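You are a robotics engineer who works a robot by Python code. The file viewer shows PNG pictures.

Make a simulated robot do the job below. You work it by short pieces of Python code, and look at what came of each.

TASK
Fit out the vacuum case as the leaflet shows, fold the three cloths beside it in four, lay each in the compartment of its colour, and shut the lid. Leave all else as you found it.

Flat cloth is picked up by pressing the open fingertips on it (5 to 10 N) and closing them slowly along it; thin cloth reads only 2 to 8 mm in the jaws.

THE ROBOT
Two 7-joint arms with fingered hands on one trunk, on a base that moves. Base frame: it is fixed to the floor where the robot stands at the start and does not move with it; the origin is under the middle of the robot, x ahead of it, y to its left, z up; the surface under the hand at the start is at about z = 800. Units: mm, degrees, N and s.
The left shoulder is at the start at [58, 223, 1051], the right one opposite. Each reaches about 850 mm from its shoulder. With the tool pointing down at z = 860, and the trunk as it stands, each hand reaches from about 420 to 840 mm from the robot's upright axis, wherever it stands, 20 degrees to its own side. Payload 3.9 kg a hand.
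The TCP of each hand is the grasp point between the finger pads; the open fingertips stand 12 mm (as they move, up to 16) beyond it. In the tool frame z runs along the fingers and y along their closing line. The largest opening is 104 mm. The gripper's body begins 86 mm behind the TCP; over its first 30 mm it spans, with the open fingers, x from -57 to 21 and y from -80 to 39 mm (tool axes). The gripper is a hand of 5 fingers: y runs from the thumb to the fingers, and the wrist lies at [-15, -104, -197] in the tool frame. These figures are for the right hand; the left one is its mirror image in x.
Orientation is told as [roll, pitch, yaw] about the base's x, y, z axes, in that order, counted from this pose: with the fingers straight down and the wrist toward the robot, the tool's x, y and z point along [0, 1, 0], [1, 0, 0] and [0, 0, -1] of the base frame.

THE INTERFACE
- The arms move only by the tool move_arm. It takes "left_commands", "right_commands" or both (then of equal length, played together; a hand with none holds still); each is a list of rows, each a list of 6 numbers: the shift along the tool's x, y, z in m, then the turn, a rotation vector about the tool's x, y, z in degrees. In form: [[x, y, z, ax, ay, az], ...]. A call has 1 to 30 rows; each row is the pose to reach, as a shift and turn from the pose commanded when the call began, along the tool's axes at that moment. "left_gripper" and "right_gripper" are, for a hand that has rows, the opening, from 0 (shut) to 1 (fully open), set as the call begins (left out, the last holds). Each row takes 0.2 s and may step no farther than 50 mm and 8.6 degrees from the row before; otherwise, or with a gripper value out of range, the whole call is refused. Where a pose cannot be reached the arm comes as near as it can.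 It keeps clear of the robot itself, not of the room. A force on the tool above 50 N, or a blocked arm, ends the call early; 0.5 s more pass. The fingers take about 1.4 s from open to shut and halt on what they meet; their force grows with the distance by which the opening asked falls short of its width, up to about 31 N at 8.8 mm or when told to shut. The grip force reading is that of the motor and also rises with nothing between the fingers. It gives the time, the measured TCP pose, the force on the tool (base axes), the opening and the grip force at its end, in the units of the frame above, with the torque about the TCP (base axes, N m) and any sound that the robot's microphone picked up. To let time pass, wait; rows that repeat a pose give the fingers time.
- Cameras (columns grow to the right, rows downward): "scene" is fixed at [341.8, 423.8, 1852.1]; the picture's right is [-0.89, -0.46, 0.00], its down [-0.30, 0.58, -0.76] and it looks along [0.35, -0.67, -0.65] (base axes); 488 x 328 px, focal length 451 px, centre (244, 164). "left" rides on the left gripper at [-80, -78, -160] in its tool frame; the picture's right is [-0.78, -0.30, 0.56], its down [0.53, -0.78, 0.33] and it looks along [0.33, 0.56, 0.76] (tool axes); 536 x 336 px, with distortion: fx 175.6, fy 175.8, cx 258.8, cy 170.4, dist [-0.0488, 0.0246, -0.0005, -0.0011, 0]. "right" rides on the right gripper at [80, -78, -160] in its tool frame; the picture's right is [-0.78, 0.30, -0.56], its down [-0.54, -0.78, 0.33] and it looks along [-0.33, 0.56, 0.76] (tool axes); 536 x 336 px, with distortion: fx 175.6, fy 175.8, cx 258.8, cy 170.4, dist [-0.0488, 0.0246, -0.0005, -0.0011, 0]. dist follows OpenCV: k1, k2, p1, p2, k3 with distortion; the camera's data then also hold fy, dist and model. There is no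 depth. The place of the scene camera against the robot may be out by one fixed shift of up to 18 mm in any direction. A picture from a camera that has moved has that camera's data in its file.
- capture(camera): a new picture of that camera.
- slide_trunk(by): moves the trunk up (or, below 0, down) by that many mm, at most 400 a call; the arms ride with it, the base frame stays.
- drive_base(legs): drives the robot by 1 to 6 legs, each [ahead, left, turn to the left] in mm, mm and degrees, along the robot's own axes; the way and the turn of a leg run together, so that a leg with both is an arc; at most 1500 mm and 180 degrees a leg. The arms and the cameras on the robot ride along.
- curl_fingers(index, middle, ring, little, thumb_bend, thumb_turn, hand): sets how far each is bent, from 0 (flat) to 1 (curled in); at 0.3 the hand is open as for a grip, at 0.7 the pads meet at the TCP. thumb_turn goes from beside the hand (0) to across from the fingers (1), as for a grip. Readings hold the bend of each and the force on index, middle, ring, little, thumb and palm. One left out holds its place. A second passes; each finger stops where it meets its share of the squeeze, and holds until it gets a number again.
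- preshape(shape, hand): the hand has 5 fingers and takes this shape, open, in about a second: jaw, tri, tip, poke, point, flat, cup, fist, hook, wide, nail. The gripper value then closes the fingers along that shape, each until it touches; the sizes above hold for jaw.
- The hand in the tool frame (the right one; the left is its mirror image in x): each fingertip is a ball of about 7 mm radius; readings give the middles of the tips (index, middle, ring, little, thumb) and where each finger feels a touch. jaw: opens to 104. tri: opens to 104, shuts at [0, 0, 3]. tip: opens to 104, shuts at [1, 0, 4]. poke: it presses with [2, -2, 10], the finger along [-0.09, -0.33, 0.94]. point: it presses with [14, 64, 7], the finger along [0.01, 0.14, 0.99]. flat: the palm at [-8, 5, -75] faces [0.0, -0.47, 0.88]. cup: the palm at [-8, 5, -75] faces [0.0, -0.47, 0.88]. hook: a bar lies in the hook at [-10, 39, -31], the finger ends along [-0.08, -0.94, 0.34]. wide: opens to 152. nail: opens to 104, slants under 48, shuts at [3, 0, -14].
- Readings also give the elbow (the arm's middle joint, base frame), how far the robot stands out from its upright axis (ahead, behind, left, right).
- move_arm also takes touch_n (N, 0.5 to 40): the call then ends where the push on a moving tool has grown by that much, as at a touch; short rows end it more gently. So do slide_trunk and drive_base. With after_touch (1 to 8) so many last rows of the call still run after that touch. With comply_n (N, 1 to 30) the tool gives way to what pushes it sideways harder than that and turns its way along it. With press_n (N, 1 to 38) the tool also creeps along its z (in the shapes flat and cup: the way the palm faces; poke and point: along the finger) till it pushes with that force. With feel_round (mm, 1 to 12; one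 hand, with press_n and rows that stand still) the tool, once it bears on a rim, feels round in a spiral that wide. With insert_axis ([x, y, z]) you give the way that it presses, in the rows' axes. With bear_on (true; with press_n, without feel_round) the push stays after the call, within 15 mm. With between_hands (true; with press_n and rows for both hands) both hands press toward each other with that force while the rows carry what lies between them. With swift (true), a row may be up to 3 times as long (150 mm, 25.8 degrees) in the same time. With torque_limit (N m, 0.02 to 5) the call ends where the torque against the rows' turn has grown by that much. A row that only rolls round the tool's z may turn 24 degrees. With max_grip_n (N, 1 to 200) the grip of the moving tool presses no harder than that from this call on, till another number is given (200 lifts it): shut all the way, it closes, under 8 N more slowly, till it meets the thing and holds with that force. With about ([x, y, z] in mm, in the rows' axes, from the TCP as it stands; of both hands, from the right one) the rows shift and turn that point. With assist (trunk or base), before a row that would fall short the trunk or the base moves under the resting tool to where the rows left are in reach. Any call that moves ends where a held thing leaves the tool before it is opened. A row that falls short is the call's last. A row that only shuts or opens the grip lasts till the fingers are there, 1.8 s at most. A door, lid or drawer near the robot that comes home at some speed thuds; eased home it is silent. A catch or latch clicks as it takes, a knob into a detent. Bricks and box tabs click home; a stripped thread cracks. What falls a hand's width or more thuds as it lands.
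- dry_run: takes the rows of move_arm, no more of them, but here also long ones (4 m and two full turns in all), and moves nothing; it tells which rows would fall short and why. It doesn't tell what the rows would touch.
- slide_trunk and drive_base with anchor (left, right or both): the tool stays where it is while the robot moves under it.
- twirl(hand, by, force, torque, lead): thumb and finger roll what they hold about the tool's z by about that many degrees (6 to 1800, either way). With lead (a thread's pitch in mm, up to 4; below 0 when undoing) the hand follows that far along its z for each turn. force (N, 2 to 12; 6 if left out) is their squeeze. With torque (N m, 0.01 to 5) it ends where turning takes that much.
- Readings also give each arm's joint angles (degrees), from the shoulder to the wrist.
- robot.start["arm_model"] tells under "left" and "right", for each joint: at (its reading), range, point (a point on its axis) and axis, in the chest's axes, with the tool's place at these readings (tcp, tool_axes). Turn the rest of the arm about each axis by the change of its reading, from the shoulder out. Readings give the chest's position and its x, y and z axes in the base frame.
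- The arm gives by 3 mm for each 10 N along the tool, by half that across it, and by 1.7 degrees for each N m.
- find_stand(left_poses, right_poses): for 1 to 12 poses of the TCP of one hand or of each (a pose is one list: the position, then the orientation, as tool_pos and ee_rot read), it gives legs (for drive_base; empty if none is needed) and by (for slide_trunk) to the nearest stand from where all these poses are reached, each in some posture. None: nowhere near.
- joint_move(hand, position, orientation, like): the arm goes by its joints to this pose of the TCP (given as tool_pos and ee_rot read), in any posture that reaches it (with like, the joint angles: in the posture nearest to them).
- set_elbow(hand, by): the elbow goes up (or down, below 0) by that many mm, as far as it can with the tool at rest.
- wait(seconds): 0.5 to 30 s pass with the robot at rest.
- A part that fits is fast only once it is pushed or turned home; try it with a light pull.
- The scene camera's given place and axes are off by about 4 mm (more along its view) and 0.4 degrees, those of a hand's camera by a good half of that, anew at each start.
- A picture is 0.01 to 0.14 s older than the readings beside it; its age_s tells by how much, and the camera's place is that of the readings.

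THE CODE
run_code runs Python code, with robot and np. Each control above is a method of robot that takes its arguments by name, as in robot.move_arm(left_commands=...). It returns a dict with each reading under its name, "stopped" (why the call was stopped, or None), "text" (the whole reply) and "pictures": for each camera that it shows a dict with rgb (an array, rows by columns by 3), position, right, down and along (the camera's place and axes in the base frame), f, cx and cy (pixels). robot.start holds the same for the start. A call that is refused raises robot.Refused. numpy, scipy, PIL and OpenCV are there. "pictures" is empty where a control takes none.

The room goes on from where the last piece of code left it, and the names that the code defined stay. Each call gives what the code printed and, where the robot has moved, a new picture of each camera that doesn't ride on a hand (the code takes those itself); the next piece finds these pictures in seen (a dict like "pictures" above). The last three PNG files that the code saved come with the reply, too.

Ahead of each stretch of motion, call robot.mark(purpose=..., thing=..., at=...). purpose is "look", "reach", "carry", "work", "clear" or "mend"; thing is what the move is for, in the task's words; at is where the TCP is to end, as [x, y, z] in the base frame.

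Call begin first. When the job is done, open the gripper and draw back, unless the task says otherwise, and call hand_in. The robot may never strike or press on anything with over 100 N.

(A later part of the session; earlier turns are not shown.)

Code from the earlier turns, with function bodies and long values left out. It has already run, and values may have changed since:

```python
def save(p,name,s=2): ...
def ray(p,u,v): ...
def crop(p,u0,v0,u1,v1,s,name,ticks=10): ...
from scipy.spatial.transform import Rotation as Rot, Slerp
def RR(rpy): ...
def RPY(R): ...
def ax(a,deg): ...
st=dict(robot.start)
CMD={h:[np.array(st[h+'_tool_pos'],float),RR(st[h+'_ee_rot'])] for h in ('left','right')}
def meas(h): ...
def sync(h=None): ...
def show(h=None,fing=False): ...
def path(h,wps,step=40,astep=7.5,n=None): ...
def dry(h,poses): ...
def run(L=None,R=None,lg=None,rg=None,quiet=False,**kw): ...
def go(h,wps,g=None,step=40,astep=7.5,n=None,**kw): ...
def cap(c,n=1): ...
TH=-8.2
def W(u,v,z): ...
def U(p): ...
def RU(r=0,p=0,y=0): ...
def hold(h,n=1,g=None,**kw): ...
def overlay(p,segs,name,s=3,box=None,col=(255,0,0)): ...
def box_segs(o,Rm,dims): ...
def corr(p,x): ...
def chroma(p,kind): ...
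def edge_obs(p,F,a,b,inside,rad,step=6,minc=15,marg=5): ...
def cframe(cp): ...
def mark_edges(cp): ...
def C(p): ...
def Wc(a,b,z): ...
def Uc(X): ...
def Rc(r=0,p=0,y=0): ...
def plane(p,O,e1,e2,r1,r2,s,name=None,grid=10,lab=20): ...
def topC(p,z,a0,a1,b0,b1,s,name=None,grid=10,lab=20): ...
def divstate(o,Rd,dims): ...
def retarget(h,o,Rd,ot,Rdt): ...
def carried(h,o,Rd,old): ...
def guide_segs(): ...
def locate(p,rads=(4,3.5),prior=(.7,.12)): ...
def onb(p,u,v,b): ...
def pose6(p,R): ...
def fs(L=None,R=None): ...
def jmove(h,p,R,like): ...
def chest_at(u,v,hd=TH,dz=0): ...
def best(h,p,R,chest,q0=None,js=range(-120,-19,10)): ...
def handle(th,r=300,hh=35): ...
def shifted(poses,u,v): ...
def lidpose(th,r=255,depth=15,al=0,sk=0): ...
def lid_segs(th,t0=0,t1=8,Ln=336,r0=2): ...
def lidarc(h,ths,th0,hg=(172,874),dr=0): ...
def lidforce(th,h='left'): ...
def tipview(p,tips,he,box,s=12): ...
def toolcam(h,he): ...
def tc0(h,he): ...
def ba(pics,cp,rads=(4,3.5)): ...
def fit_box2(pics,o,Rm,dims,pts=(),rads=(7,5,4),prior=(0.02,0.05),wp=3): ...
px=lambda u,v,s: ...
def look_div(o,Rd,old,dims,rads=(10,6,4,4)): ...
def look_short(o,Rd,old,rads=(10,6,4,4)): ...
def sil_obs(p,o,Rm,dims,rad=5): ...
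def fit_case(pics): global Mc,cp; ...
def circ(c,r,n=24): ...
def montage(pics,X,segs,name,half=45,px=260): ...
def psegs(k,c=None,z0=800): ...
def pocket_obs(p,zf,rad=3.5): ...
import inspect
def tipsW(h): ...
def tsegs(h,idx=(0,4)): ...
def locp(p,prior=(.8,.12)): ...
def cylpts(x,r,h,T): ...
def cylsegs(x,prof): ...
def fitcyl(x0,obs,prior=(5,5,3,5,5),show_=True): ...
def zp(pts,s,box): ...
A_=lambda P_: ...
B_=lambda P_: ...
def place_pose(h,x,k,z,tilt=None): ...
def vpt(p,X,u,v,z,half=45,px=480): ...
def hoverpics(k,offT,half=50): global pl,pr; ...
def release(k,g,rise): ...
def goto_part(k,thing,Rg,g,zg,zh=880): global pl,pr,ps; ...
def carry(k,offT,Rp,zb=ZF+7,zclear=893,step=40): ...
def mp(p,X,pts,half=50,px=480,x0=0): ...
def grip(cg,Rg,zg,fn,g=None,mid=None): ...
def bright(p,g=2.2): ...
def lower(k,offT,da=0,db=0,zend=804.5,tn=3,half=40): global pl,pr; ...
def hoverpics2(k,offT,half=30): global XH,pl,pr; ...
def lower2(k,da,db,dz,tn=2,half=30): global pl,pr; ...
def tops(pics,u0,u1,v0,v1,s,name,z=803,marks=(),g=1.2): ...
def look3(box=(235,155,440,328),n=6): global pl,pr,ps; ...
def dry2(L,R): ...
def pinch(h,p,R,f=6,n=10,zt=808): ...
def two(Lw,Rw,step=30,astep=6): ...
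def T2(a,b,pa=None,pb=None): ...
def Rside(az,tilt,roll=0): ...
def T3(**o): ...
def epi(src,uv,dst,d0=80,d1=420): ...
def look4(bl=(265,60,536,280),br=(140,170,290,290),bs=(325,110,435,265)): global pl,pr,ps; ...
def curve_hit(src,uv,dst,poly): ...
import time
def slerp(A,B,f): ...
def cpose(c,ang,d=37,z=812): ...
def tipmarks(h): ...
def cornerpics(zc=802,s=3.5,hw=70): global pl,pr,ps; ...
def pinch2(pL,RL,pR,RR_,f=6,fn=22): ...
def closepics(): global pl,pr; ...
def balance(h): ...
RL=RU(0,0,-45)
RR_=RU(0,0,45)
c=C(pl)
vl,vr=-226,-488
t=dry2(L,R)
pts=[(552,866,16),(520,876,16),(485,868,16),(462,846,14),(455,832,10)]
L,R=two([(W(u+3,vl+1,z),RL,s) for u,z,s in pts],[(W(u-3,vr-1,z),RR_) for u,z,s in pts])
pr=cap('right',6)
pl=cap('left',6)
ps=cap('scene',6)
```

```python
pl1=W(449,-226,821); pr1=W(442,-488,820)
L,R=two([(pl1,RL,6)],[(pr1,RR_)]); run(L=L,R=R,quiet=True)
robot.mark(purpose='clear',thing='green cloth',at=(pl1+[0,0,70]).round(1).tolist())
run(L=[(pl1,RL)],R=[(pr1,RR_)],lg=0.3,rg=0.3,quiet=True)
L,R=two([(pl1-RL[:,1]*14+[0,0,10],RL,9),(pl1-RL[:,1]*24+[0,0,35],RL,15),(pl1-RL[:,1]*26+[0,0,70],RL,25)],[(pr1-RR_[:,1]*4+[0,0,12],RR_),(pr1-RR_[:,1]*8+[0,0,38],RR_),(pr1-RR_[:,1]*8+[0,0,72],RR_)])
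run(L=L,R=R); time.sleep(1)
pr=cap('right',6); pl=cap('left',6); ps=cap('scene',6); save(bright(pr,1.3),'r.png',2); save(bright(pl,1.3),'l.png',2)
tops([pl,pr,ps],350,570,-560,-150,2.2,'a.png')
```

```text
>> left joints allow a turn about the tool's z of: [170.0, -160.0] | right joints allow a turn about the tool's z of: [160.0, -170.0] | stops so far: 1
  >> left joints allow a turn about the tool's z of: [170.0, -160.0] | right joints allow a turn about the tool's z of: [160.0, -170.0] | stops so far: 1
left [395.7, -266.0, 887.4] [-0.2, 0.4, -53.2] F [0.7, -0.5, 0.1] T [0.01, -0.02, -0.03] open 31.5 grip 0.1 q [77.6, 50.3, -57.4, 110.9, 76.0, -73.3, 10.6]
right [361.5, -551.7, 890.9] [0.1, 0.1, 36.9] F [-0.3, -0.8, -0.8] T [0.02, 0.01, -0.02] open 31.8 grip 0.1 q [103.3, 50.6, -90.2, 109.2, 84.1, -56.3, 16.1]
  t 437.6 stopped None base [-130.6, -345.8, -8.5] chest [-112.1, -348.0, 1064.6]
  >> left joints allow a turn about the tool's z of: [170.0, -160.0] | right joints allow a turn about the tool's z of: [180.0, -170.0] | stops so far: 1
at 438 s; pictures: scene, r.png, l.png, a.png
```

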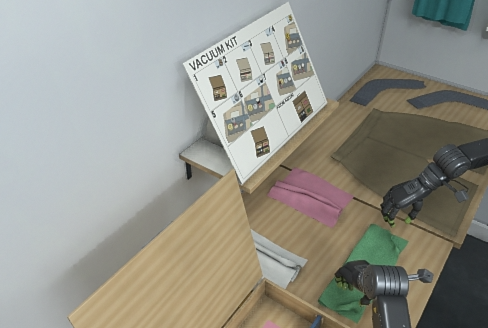

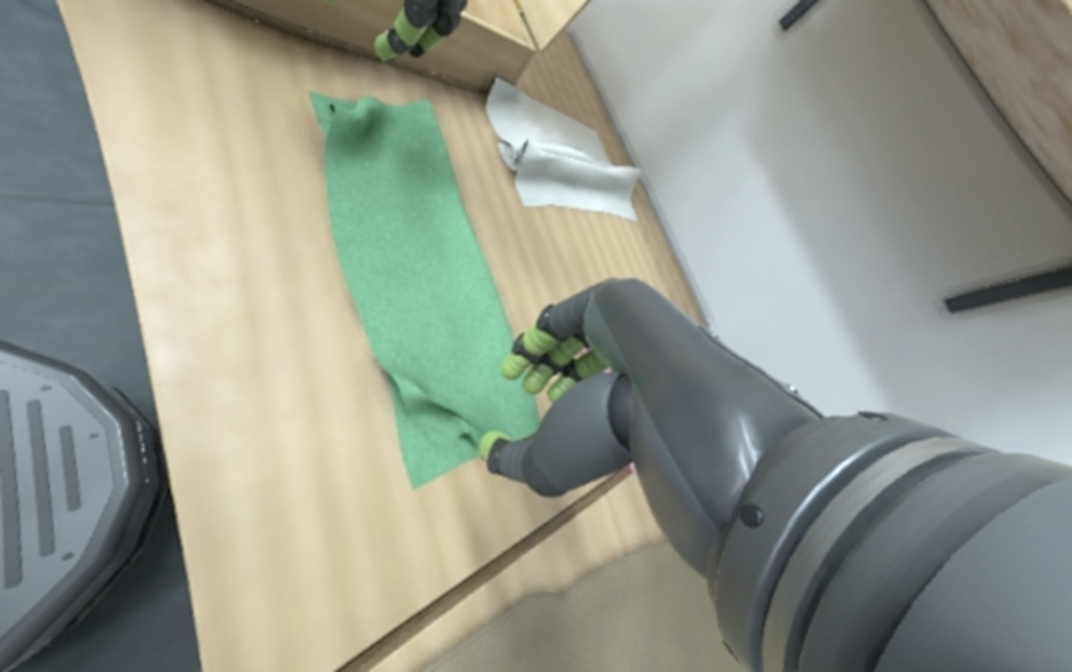

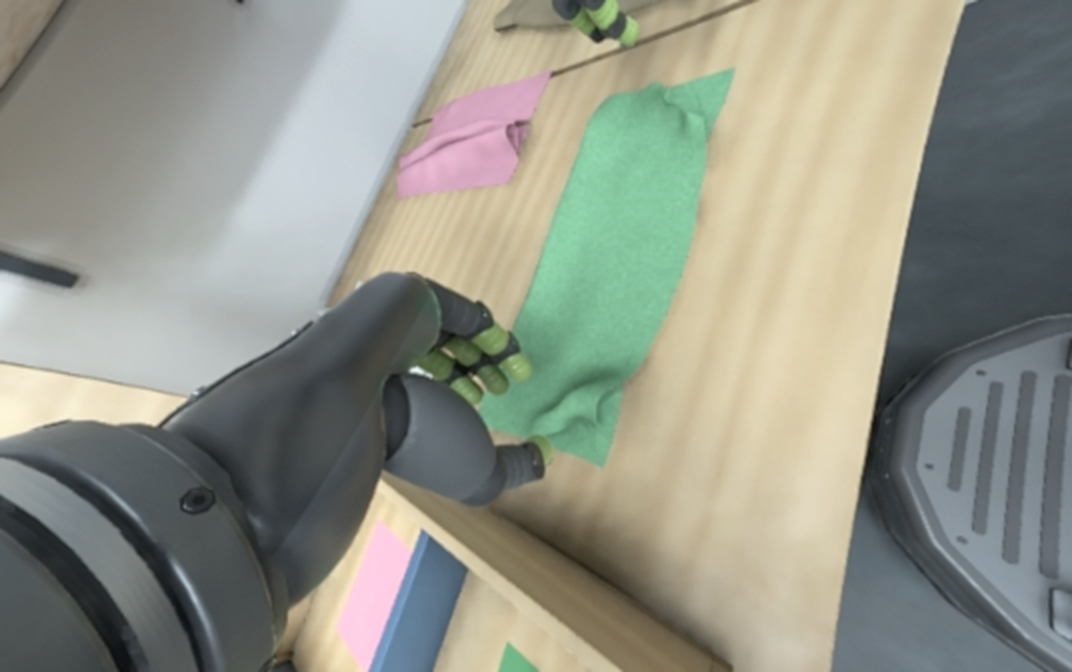

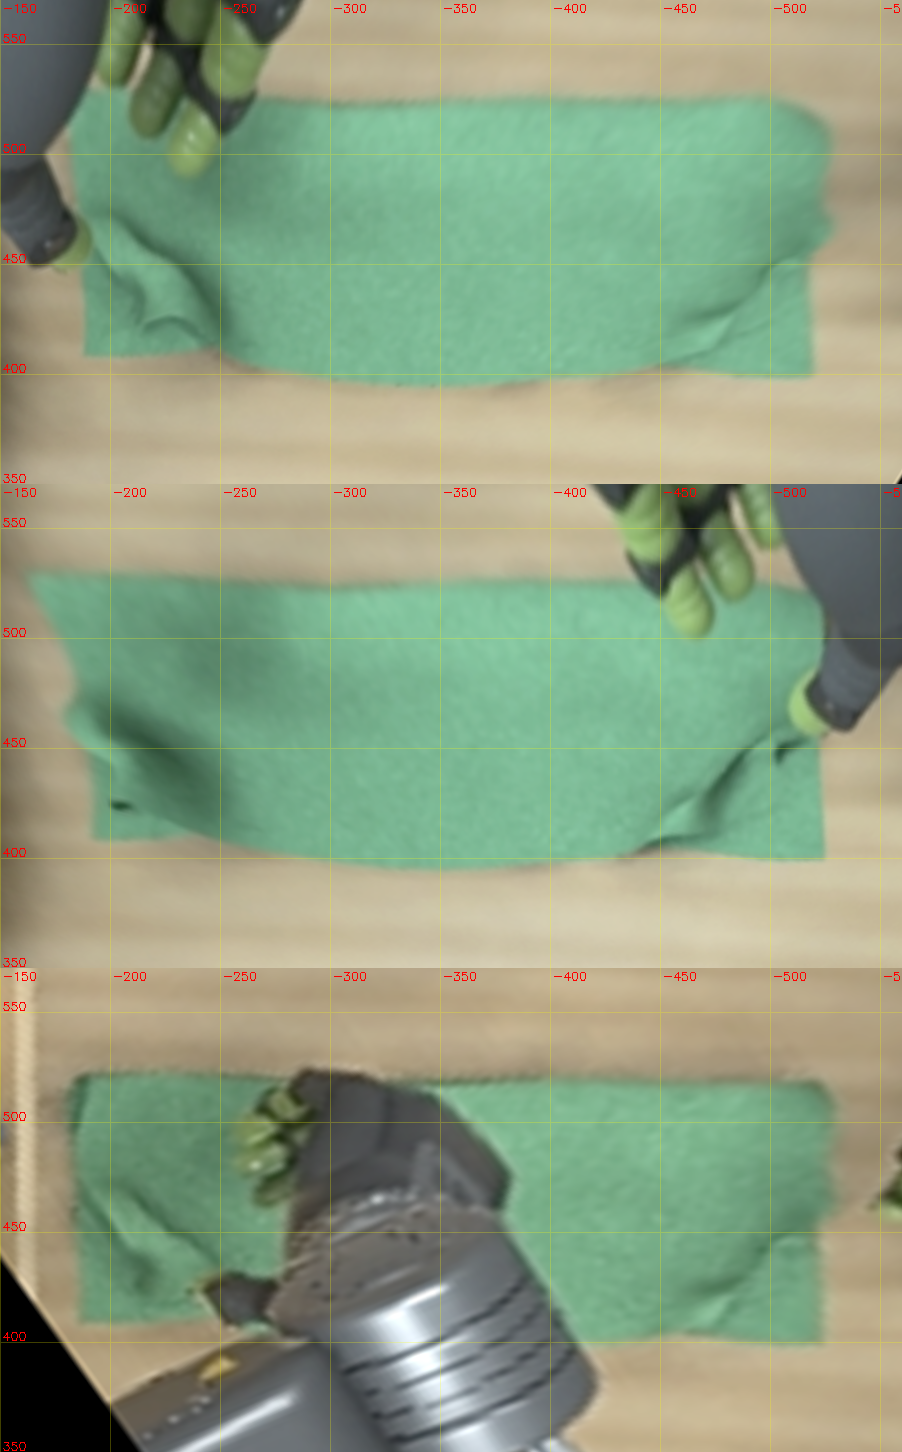

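```python
RF=RU(0,0,90); pF=W(470,-230,812)
L,R=two([(W(420,-150,950),RU(0,0,-52),40),(W(420,-40,985),RU(0,0,-62),40),(W(420,-35,985),RU(0,0,-62),40)],[(W(445,-420,895),RU(0,0,58)),(W(466,-265,875),RU(0,0,85)),(pF+[0,0,38],RF)],astep=7)
t=dry2(L,R); print(len(L),t[:100]); assert t.startswith('every')
robot.mark(purpose='reach',thing='green cloth',at=pF.round(1).tolist())
run(L=L,R=R,rg=0.5)
pr=cap('right',6); pl=cap('left',6); ps=cap('scene',6)
tops([pl,pr],380,560,-420,-150,3,'a.png',marks=tipmarks('right')); save(bright(pl,1.2),'l.png',2)
```

```text
9 every row is in reach
left fingertips at the last pose, as now bent (base frame): [[414.0, -118.0, 9
left [412.0, -93.2, 981.4] [-0.4, 0.2, -70.0] F [0.0, 0.2, -0.5] T [-0.02, -0.01, -0.02] open 31.5 grip 0.0 q [83.5, 63.4, -45.4, 91.2, 104.8, -90.5, -32.3]
right [432.1, -296.9, 848.6] [0.4, 0.1, 81.9] F [0.4, -0.4, 0.5] T [0.01, 0.01, -0.01] open 51.2 grip 0.1 q [94.5, 2.5, -83.9, 60.4, 105.0, -62.4, -37.9]
  t 440.6 stopped None base [-130.6, -345.8, -8.5] chest [-111.0, -346.4, 1063.5]
  >> left joints allow a turn about the tool's z of: [100.0, -210.0] | right joints allow a turn about the tool's z of: [140.0, -30.0] | stops so far: 1
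at 441 s; pictures: scene, a.png, l.png
```

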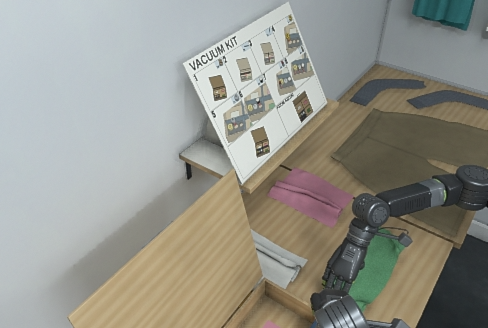

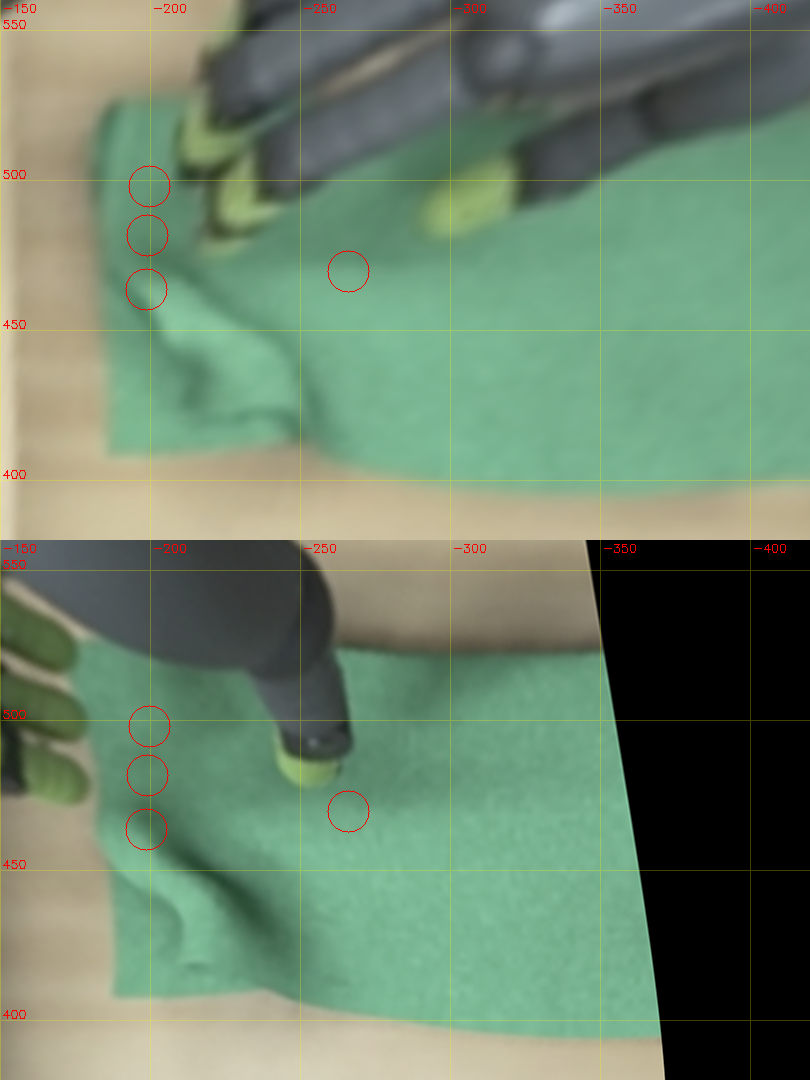

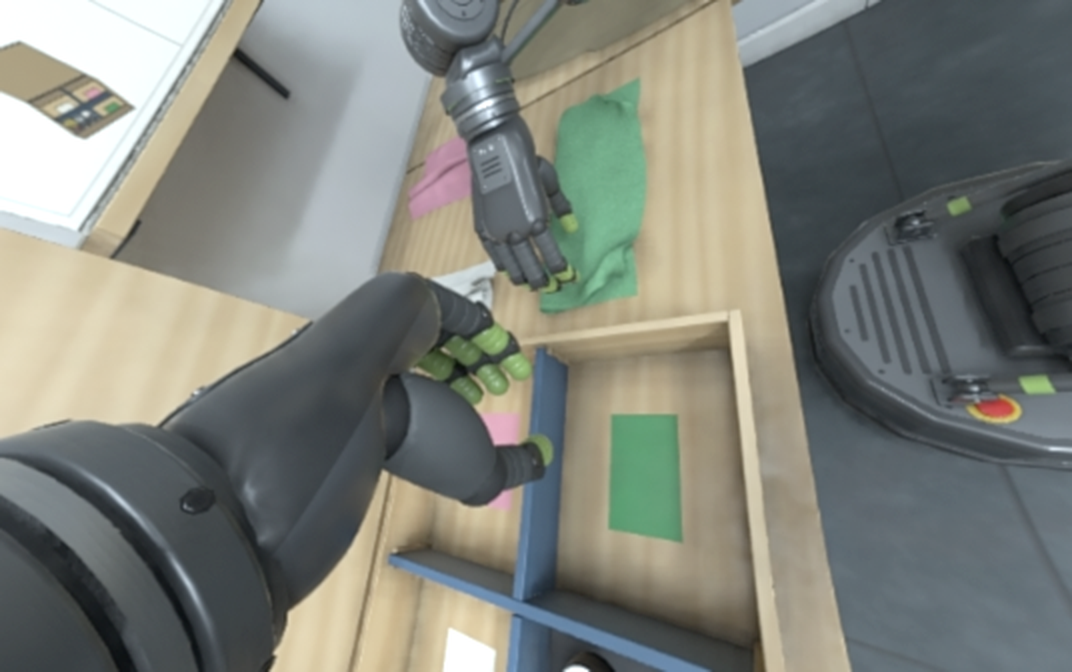

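```python
def press(h,p,R,tilt=0,f=8,g=None):
    Rt=R@ax([1,0,0],tilt)
    go(h,[(np.r_[p[:2],826],Rt,20),(np.r_[p[:2],816],Rt,10)],g=g,quiet=True)
    hold(h,4,press_n=f,quiet=True); show(h,True); print('balance',balance(h))
robot.mark(purpose='work',thing='green cloth',at=pF.round(1).tolist())
press('right',W(469,-229,812),RF,tilt=-0.7)
```

```text
>> right joints allow a turn about the tool's z of: [140.0, -30.0] | stops so far: 1
  >> right joints allow a turn about the tool's z of: [140.0, -30.0] | stops so far: 1
right [432.6, -292.8, 812.4] [-0.1, -0.4, 81.8] F [-0.1, -1.1, 8.7] T [-0.23, 0.03, -0.04] open 51.6 grip 0.0 q [90.6, 2.4, -84.3, 59.7, 102.9, -59.7, -39.7]
   tips [[6.5, 33.3, 4.1], [-11.4, 33.0, 3.9], [-27.9, 32.3, 0.2], [-42.4, 35.4, -11.6], [0.5, -33.8, 4.2]] ff [0.0, 0.0, 0.1, 0.0, 0.0, 0.0] bend [0.5, 0.5, 0.5, 0.5, 0.5, 1.0]
  t 442.7 stopped None base [-130.6, -345.8, -8.5] chest [-111.9, -347.5, 1062.9]
balance (6.5, array([ -0., -36.]))
at 443 s; pictures: scene
```

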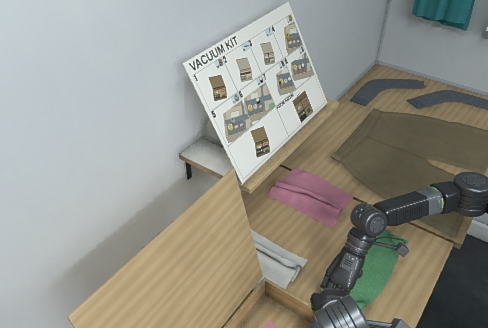

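```python
p0,R0_=CMD['right']
Rt=R0_@ax([1,0,0],0.9)
run(R=[(p0,Rt)]*4,press_n=8,quiet=True); print(balance('right'),st['right_wrist_torque'],st['right_contact_force'])
hold('right',14,g=0,press_n=7,max_grip_n=16,quiet=True); show('right',True)
pr=cap('right',6); pl=cap('left',6); crop(bright(pr,1.4),120,100,330,290,4,'a.png'); crop(bright(pl,1.3),240,30,340,170,7,'b.png')
```

```text
>> right joints allow a turn about the tool's z of: [140.0, -30.0] | stops so far: 1
(6.8, array([-3., 18.])) [0.12, -0.04, 0.01] [0.1, -0.4, 8.3]
  >> right joints allow a turn about the tool's z of: [140.0, -30.0] | stops so far: 1
right [431.4, -292.3, 813.9] [0.4, 0.0, 81.9] F [-0.9, 1.5, 6.9] T [0.0, 0.0, 0.0] open 0.0 grip 15.6 q [90.8, 1.9, -84.3, 59.1, 103.0, -60.3, -39.4]
   tips [[5.8, 3.4, 4.0], [-10.9, 4.2, 4.1], [-28.1, -0.1, 0.5], [-43.2, 2.2, -11.9], [0.5, -10.8, 2.8]] ff [0.1, 0.1, 0.0, 0.0, 0.0, 0.1] bend [0.7, 0.71, 0.71, 0.72, 0.68, 1.0]
  t 447.4 stopped None base [-130.6, -345.8, -8.5] chest [-111.8, -347.2, 1062.9]
at 447 s; pictures: scene, a.png, b.png
```

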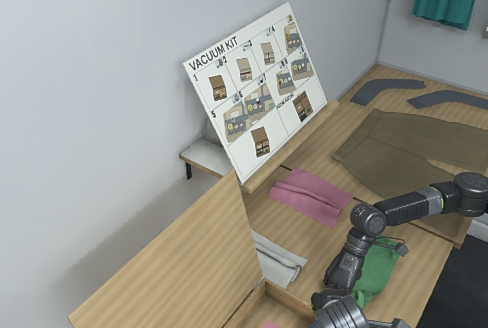

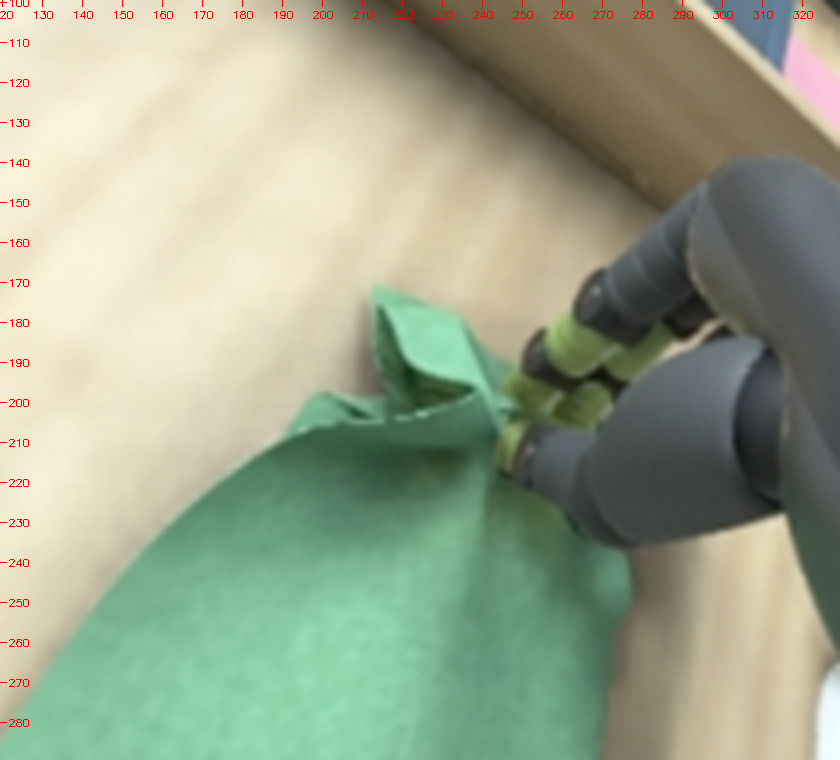

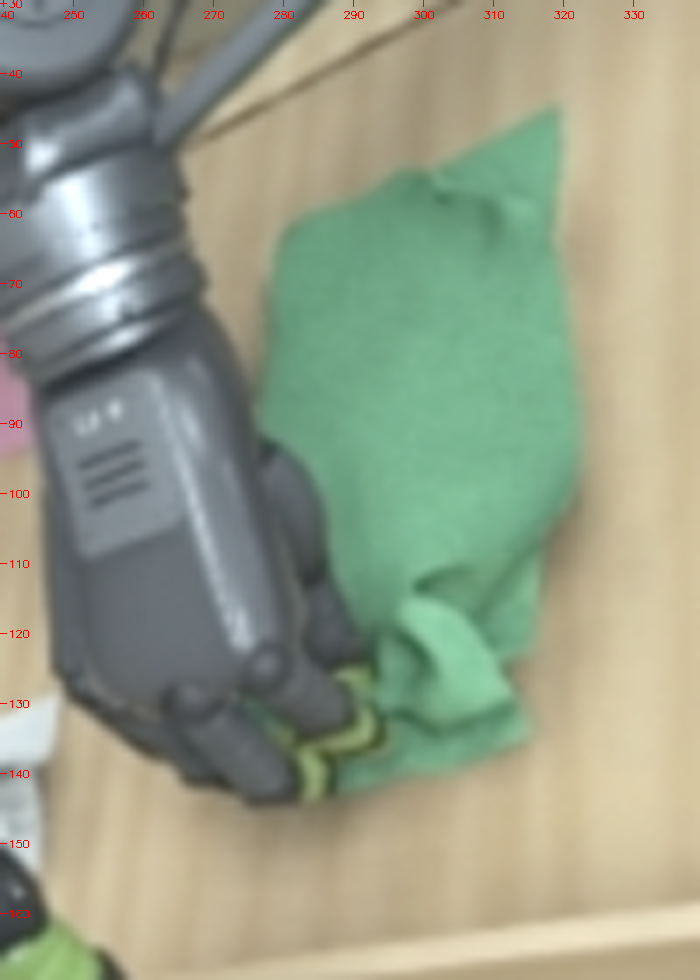

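```python
p0=CMD['right'][0].copy()
go('right',[(p0+[0,0,10],RF,6),(W(468,-240,858),RF@ax([1,0,0],-5),14)],quiet=True); show('right',True)
pr=cap('right',6); pl=cap('left',6); crop(bright(pr,1.4),100,100,330,336,4,'a.png'); crop(bright(pl,1.3),240,20,340,170,7,'b.png'); tops([pl,pr],380,560,-540,-170,2.4,'c.png')
```

```text
>> right joints allow a turn about the tool's z of: [140.0, -40.0] | stops so far: 2, the hardest at 54 N | stopped in row 7 (right hand): the force on the tool passed its limit at 54 N (the readings are from after the stop); the commanded pose is now the measured one
right [421.4, -289.1, 812.2] [-2.1, -0.8, 81.4] F [-0.7, 0.7, 6.3] T [-0.04, -0.03, 0.0] open 0.0 grip 16.0 q [90.1, 4.6, -83.9, 66.7, 97.9, -57.5, -34.3]
   tips [[5.5, 2.1, 3.6], [-11.1, 5.5, 4.3], [-27.6, 1.8, 1.1], [-43.2, 2.2, -11.9], [-4.0, -11.1, 2.4]] ff [0.0, 0.0, 0.1, 0.1, 0.0, 0.1] bend [0.7, 0.7, 0.71, 0.72, 0.68, 1.0]
  t 449.0 stopped stopped in row 7 (right hand): the force on the tool passed its limit at 54 N (the readings are from after the stop); the commanded pose is now the measured one base [-130.6, -345.7, -8.4] chest [-109.1, -346.5, 1062.1]
at 449 s; hardest force stop 54 N; pictures: scene, a.png, b.png, c.png
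```

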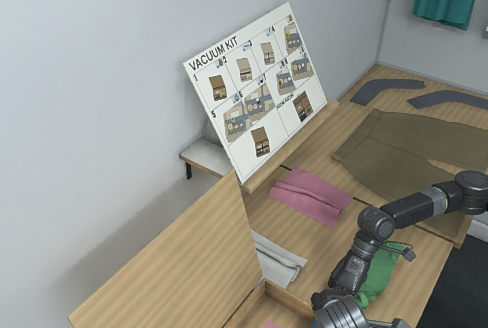

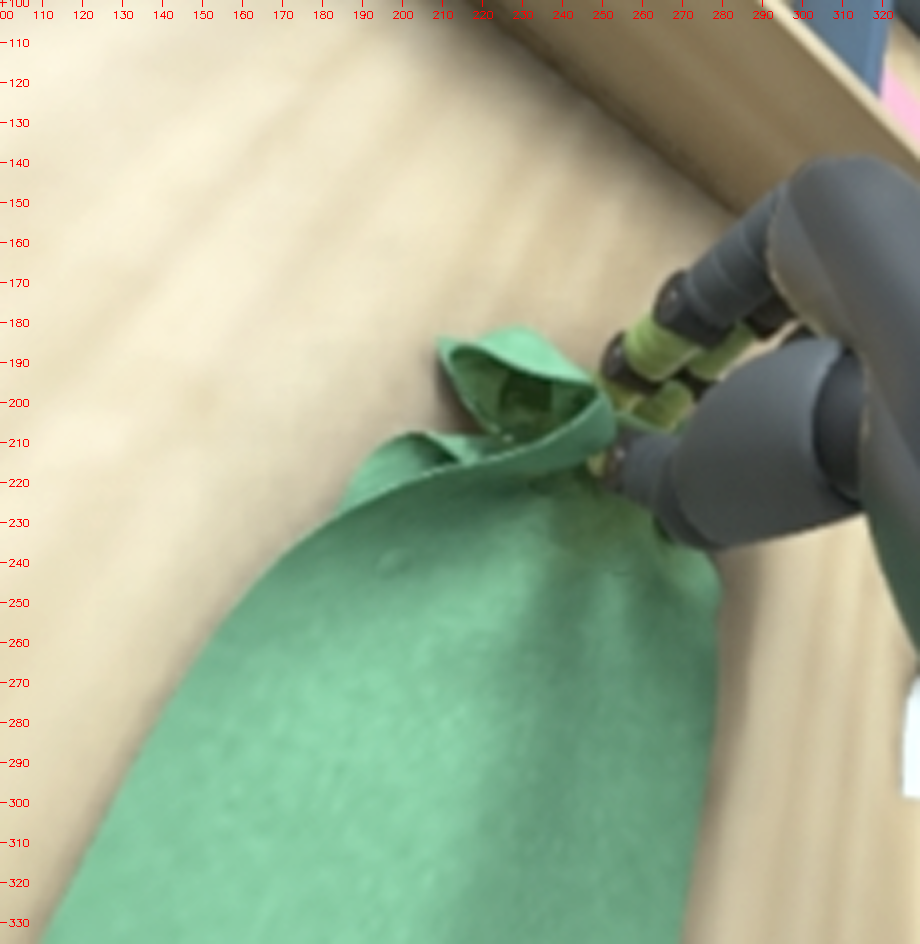

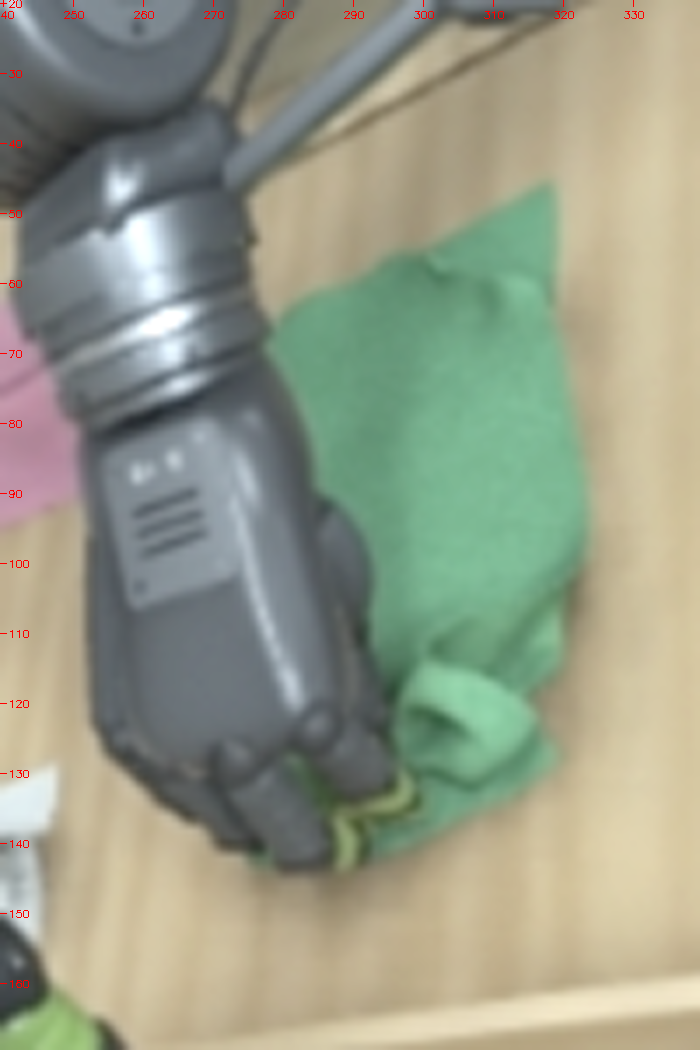

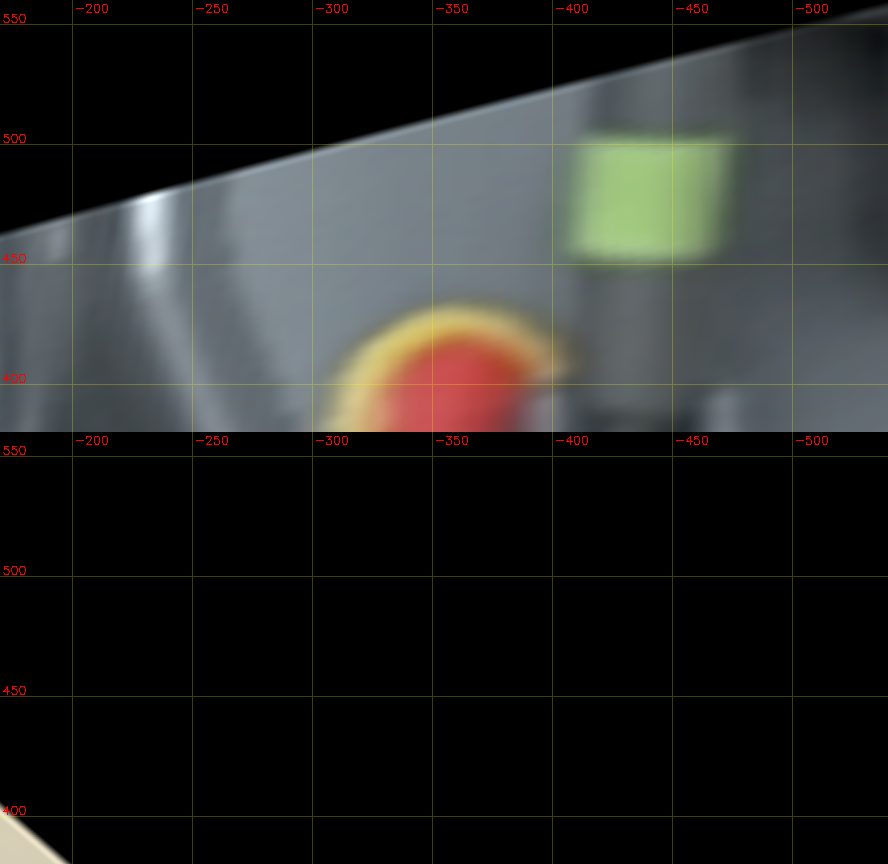

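```python
print(Rt, W(1,0,0))
import builtins
used=set()
def names(code):
    s=set(code.co_names)
    for c in code.co_consts:
        if hasattr(c,'co_names'): s|=names(c)
    return s
G=globals()
for k,f in list(G.items()):
    if inspect.isfunction(f) and f.__globals__ is G:
        used|={n for n in names(f.__code__) if n in G and not callable(G[n]) and not inspect.ismodule(G[n])}
print(sorted(used))
```

```text
[[-0.98977299  0.14265064  0.00048261]
 [ 0.14264078  0.98973463 -0.00888623]
 [-0.00174529 -0.00872651 -0.9999604 ]] [-0.98977299  0.14264078 -0.00174529]
['AM', 'CAMR', 'CAMT', 'CMD', 'DS', 'HAND', 'HE', 'LEAF', 'LHAND', 'Mc', 'NOM', 'P', 'PIC', 'PK', 'PR_', 'PT', 'R0', 'Rt', 'T', 'TIPOBS', 'XH', 'ZF', 'cp', 'pl', 'pr', 'ps', 'robot', 'st', 'x']
at 449 s; pictures: none, as the robot has not moved
```

```python
def _mk():
    M=Rot.from_euler('z',-8.2,degrees=True).as_matrix()
    return M,(lambda u,v,z: M@np.array([u,v,z],float)),(lambda p: M.T@np.asarray(p,float)),(lambda r=0,p=0,y=0: M@RR([r,p,y])),(lambda R: RPY(M.T@R))
Rt,W,U,RU,RPYU=_mk(); print(TH,W(470,-230,812),RF.round(2).tolist(),RU(0,0,90).round(2).tolist())
def _guard(f):
    def run(L=None,R=None,**kw):
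        for A in (L,R):
            for p,Rm in (A or []):
                q=U(p); assert 805<=q[2]<1350 and 230<q[0]<780 and -720<q[1]<520, ('target out of bounds',q)
        return f(L=L,R=R,**kw)
    return run
run=_guard(run)
sync('right'); p0=CMD['right'][0].copy(); print(U(p0))
robot.mark(purpose='mend',thing='green cloth',at=W(466,-240,858).round(1).tolist())
go('right',[(p0+[0,0,10],None,6),(W(466,-238,858),RF@ax([1,0,0],-3),14)],quiet=True); show('right',True)
pr=cap('right',6); pl=cap('left',6); crop(bright(pr,1.4),100,100,330,336,4,'a.png'); crop(bright(pl,1.3),240,20,340,170,7,'b.png'); tops([pl,pr],380,560,-540,-170,2.4,'c.png')
```

```text
-8.2 [ 432.39017377 -294.68413195  812.        ] [[-0.99, 0.14, 0.0], [0.14, 0.99, 0.0], [0.0, 0.0, -1.0]] [[-0.99, 0.14, 0.0], [0.14, 0.99, 0.0], [0.0, 0.0, -1.0]]
[ 458.32572844 -226.04047569  812.2       ]
  >> right joints allow a turn about the tool's z of: [150.0, -40.0] | stops so far: 2, the hardest at 54 N
right [425.3, -303.5, 856.7] [0.1, -3.0, 81.6] F [0.5, -0.3, -0.4] T [-0.04, -0.01, -0.01] open 0.0 grip 16.1 q [92.7, 6.3, -80.9, 65.6, 103.6, -61.4, -36.6]
   tips [[5.5, 2.1, 3.6], [-11.1, 4.6, 5.2], [-27.6, 1.8, 1.1], [-43.2, 2.2, -11.9], [-4.0, -11.1, 2.4]] ff [0.0, 0.0, 0.0, 0.0, 0.0, 0.0] bend [0.7, 0.7, 0.71, 0.72, 0.68, 1.0]
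  t 450.6 stopped None base [-130.6, -345.9, -8.5] chest [-111.6, -347.7, 1064.5]
at 451 s; pictures: scene, a.png, b.png, c.png
```

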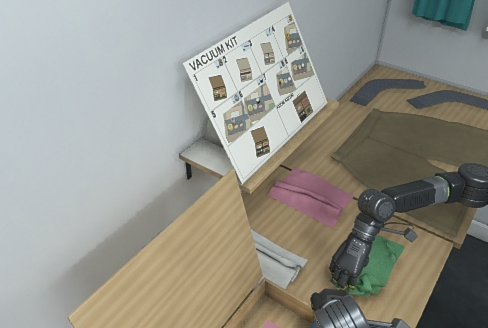

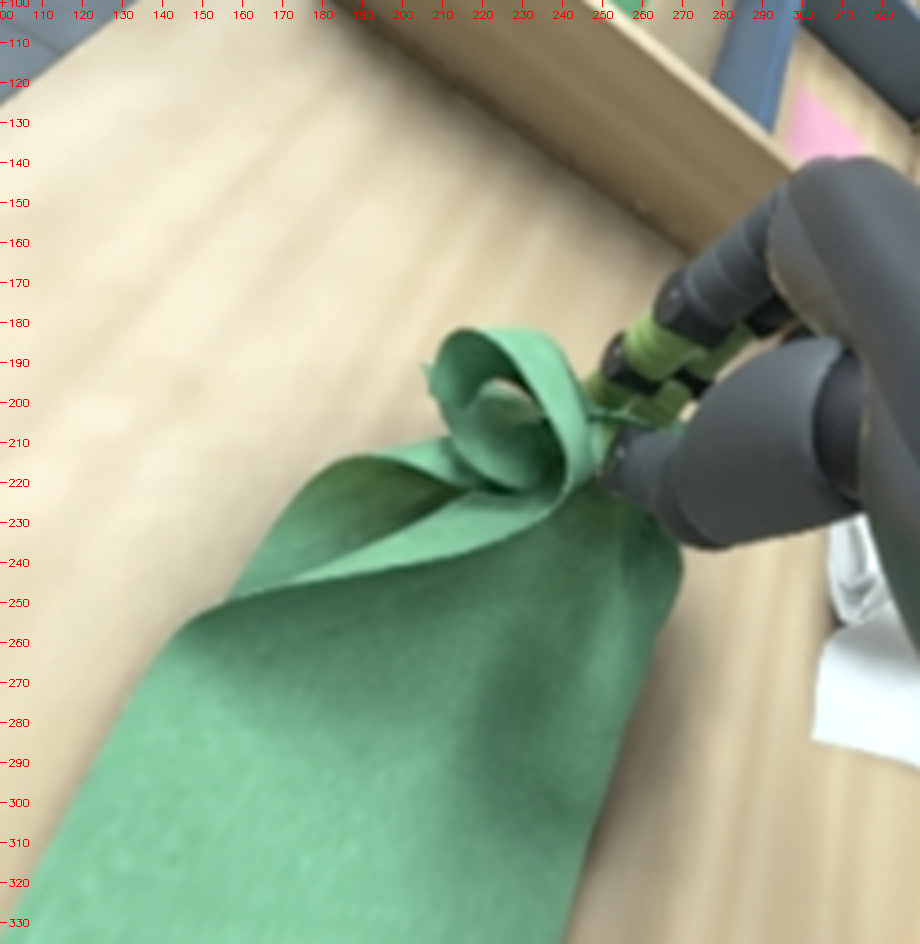

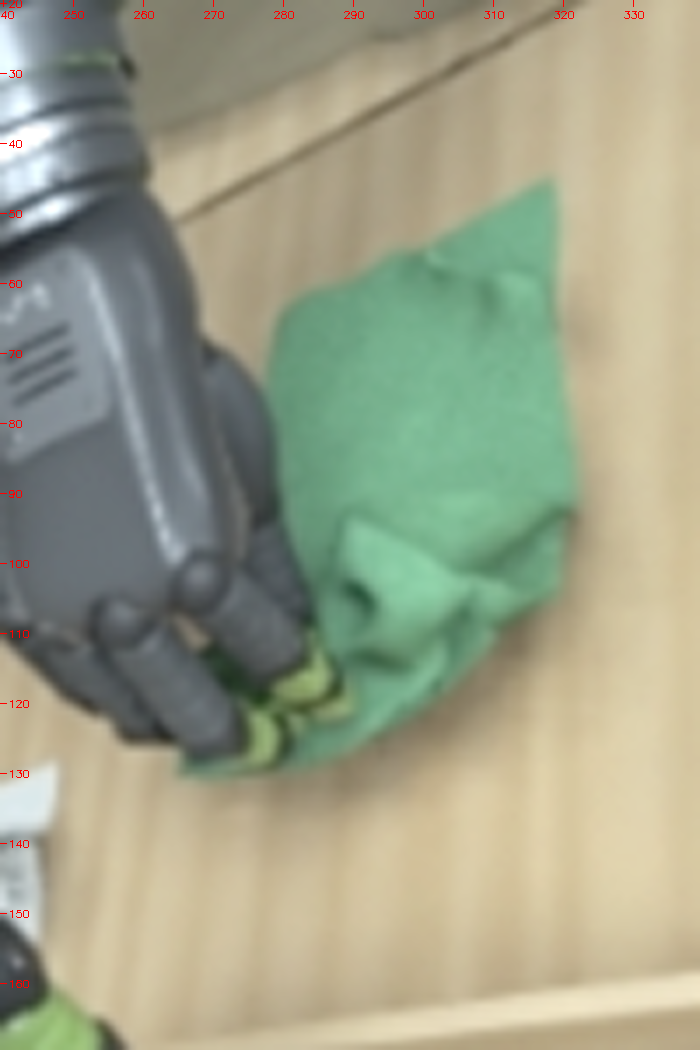

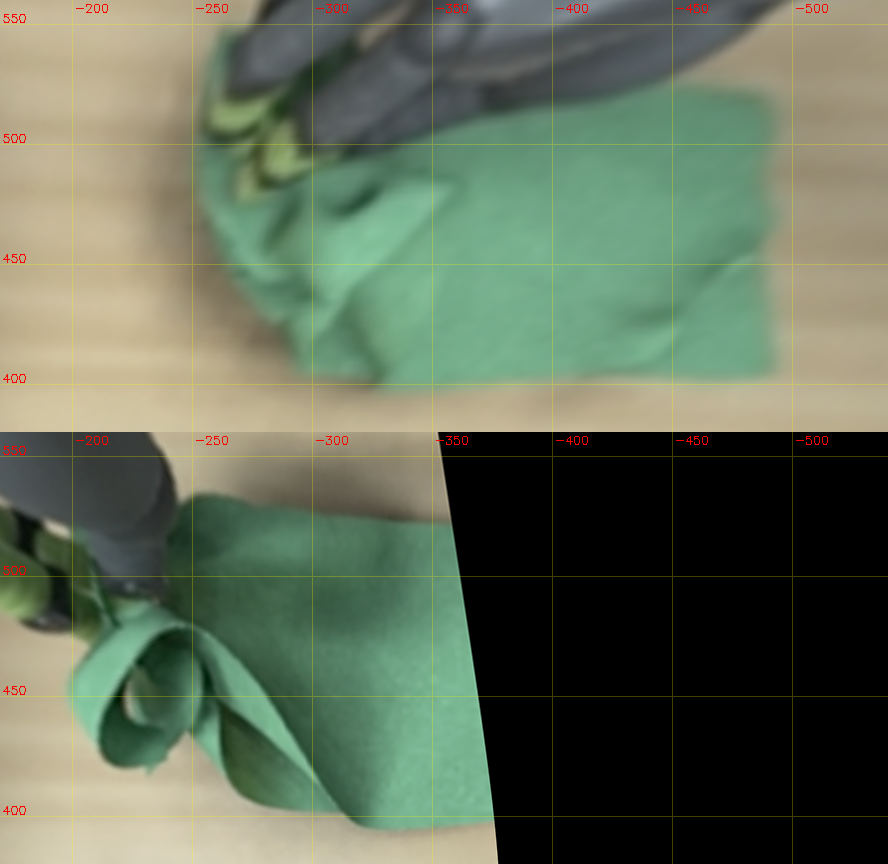

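```python
TL=lambda R,t: R@ax([1,0,0],t)
P=path('right',[(W(467,-270,880),TL(RF,-10),18),(W(468,-323,892),TL(RF,-22),18),(W(468,-372,878),TL(RF,-33),18),(W(468,-405,850),TL(RF,-40),15)])
t=dry('right',P); print(t[:60]); assert t.startswith('every')
robot.mark(purpose='work',thing='green cloth',at=W(468,-425,828).round(1).tolist())
run(R=P)
pr=cap('right',6); pl=cap('left',6); ps=cap('scene',6); crop(bright(pr,1.4),100,100,330,336,4,'a.png'); crop(bright(pl,1.3),240,10,340,140,8,'b.png'); tops([pl,ps],380,560,-560,-270,3,'c.png')
```

```text
every row is in reach
right fingertips at the last pose, as 
right [403.9, -469.6, 847.2] [0.5, -39.9, 81.4] F [0.1, 0.3, -0.4] T [0.02, -0.02, 0.03] open 0.0 grip 15.9 q [64.7, 33.9, -54.1, 75.7, 130.9, -61.9, -75.3]
  t 453.7 stopped None base [-130.6, -345.8, -8.5] chest [-112.4, -347.5, 1064.5]
  >> right joints allow a turn about the tool's z of: [40.0, -110.0] | stops so far: 2, the hardest at 54 N
at 454 s; pictures: scene, a.png, b.png, c.png
```

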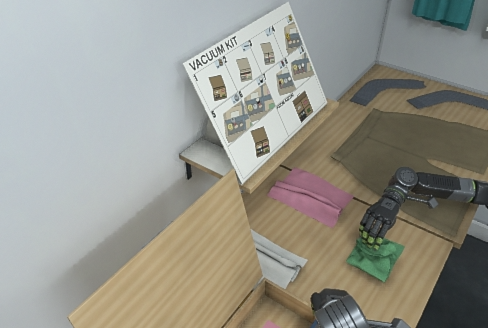

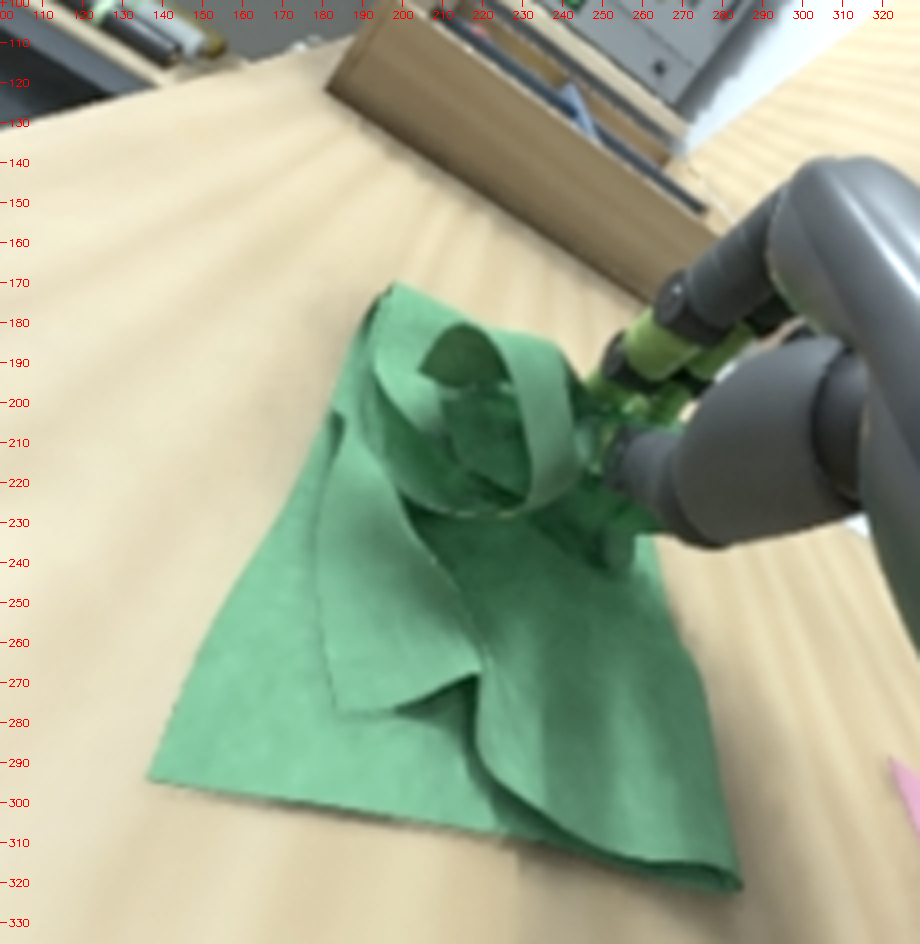

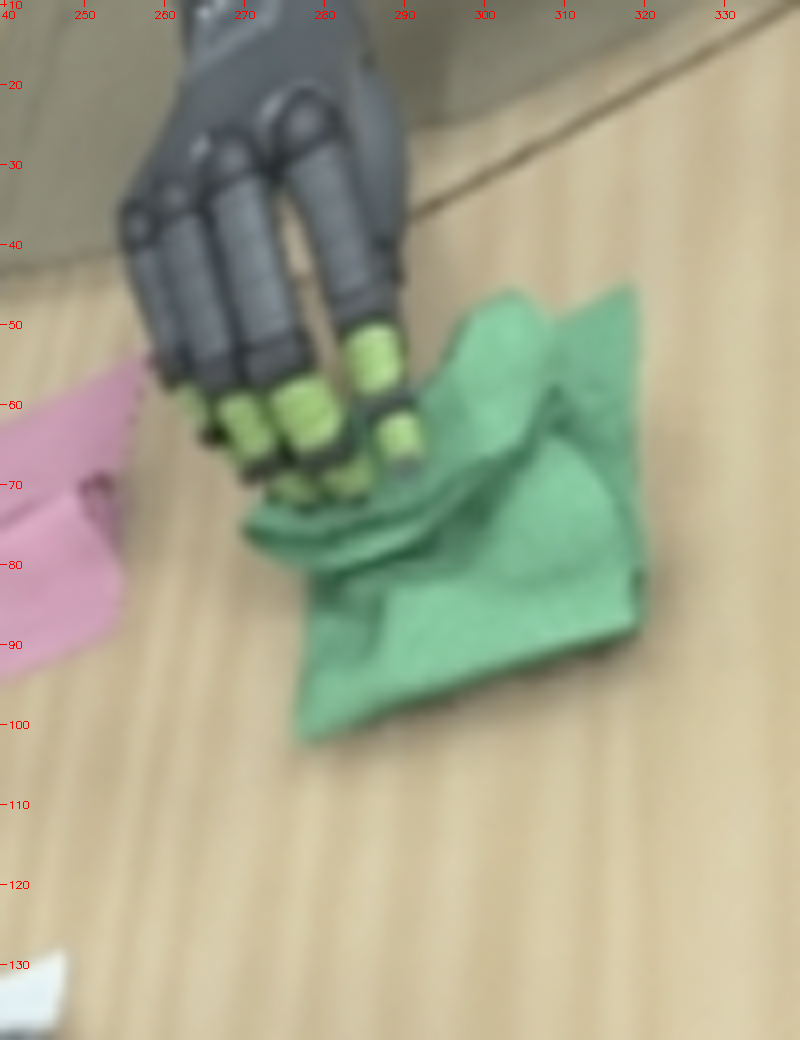

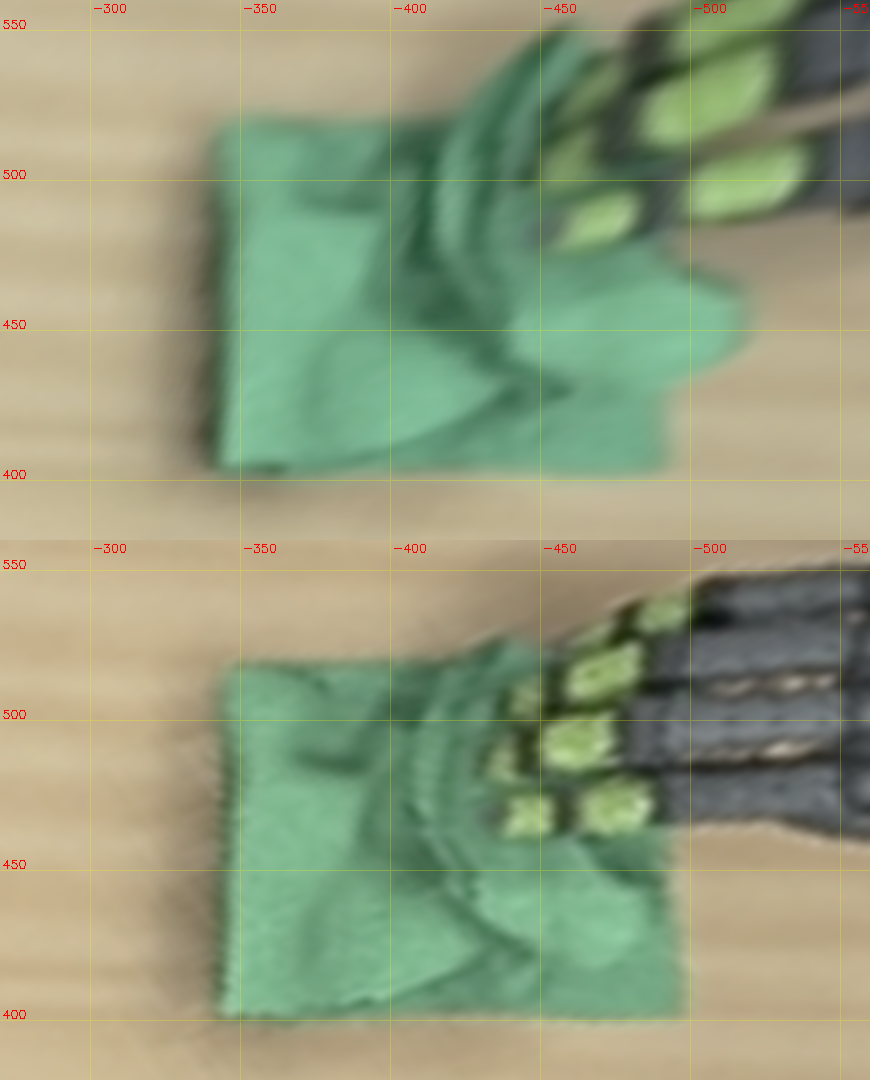

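```python
RF2=TL(RF,-42)
go('right',[(W(467,-416,838),RF2,10),(W(467,-425,830),RF2,8)],quiet=True)
robot.mark(purpose='clear',thing='green cloth',at=W(467,-510,850).round(1).tolist())
hold('right',1,g=0.2,quiet=True)
pr=cap('right',4); pl=cap('left',4); crop(bright(pr,1.4),100,100,330,336,4,'a.png'); crop(bright(pl,1.3),240,10,340,140,8,'b.png'); show('right',True)
```

```text
>> right joints allow a turn about the tool's z of: [50.0, -110.0] | stops so far: 2, the hardest at 54 N
  >> right joints allow a turn about the tool's z of: [50.0, -110.0] | stops so far: 2, the hardest at 54 N
right [400.6, -489.6, 828.2] [0.2, -42.0, 81.8] F [-0.1, 0.5, -0.8] T [-0.01, 0.04, 0.02] open 21.2 grip 0.1 q [61.1, 34.7, -51.6, 73.4, 132.9, -64.6, -80.6]
   tips [[5.3, 18.0, 3.9], [-10.5, 16.6, 4.3], [-28.0, 18.0, 0.5], [-42.3, 19.7, -12.7], [-0.2, -18.2, 3.3]] ff [0.0, 0.1, 0.0, 0.0, 0.0, 0.0] bend [0.62, 0.62, 0.62, 0.62, 0.62, 1.0]
  t 456.2 stopped None base [-130.6, -345.8, -8.5] chest [-112.5, -347.4, 1064.4]
at 456 s; pictures: scene, a.png, b.png
```

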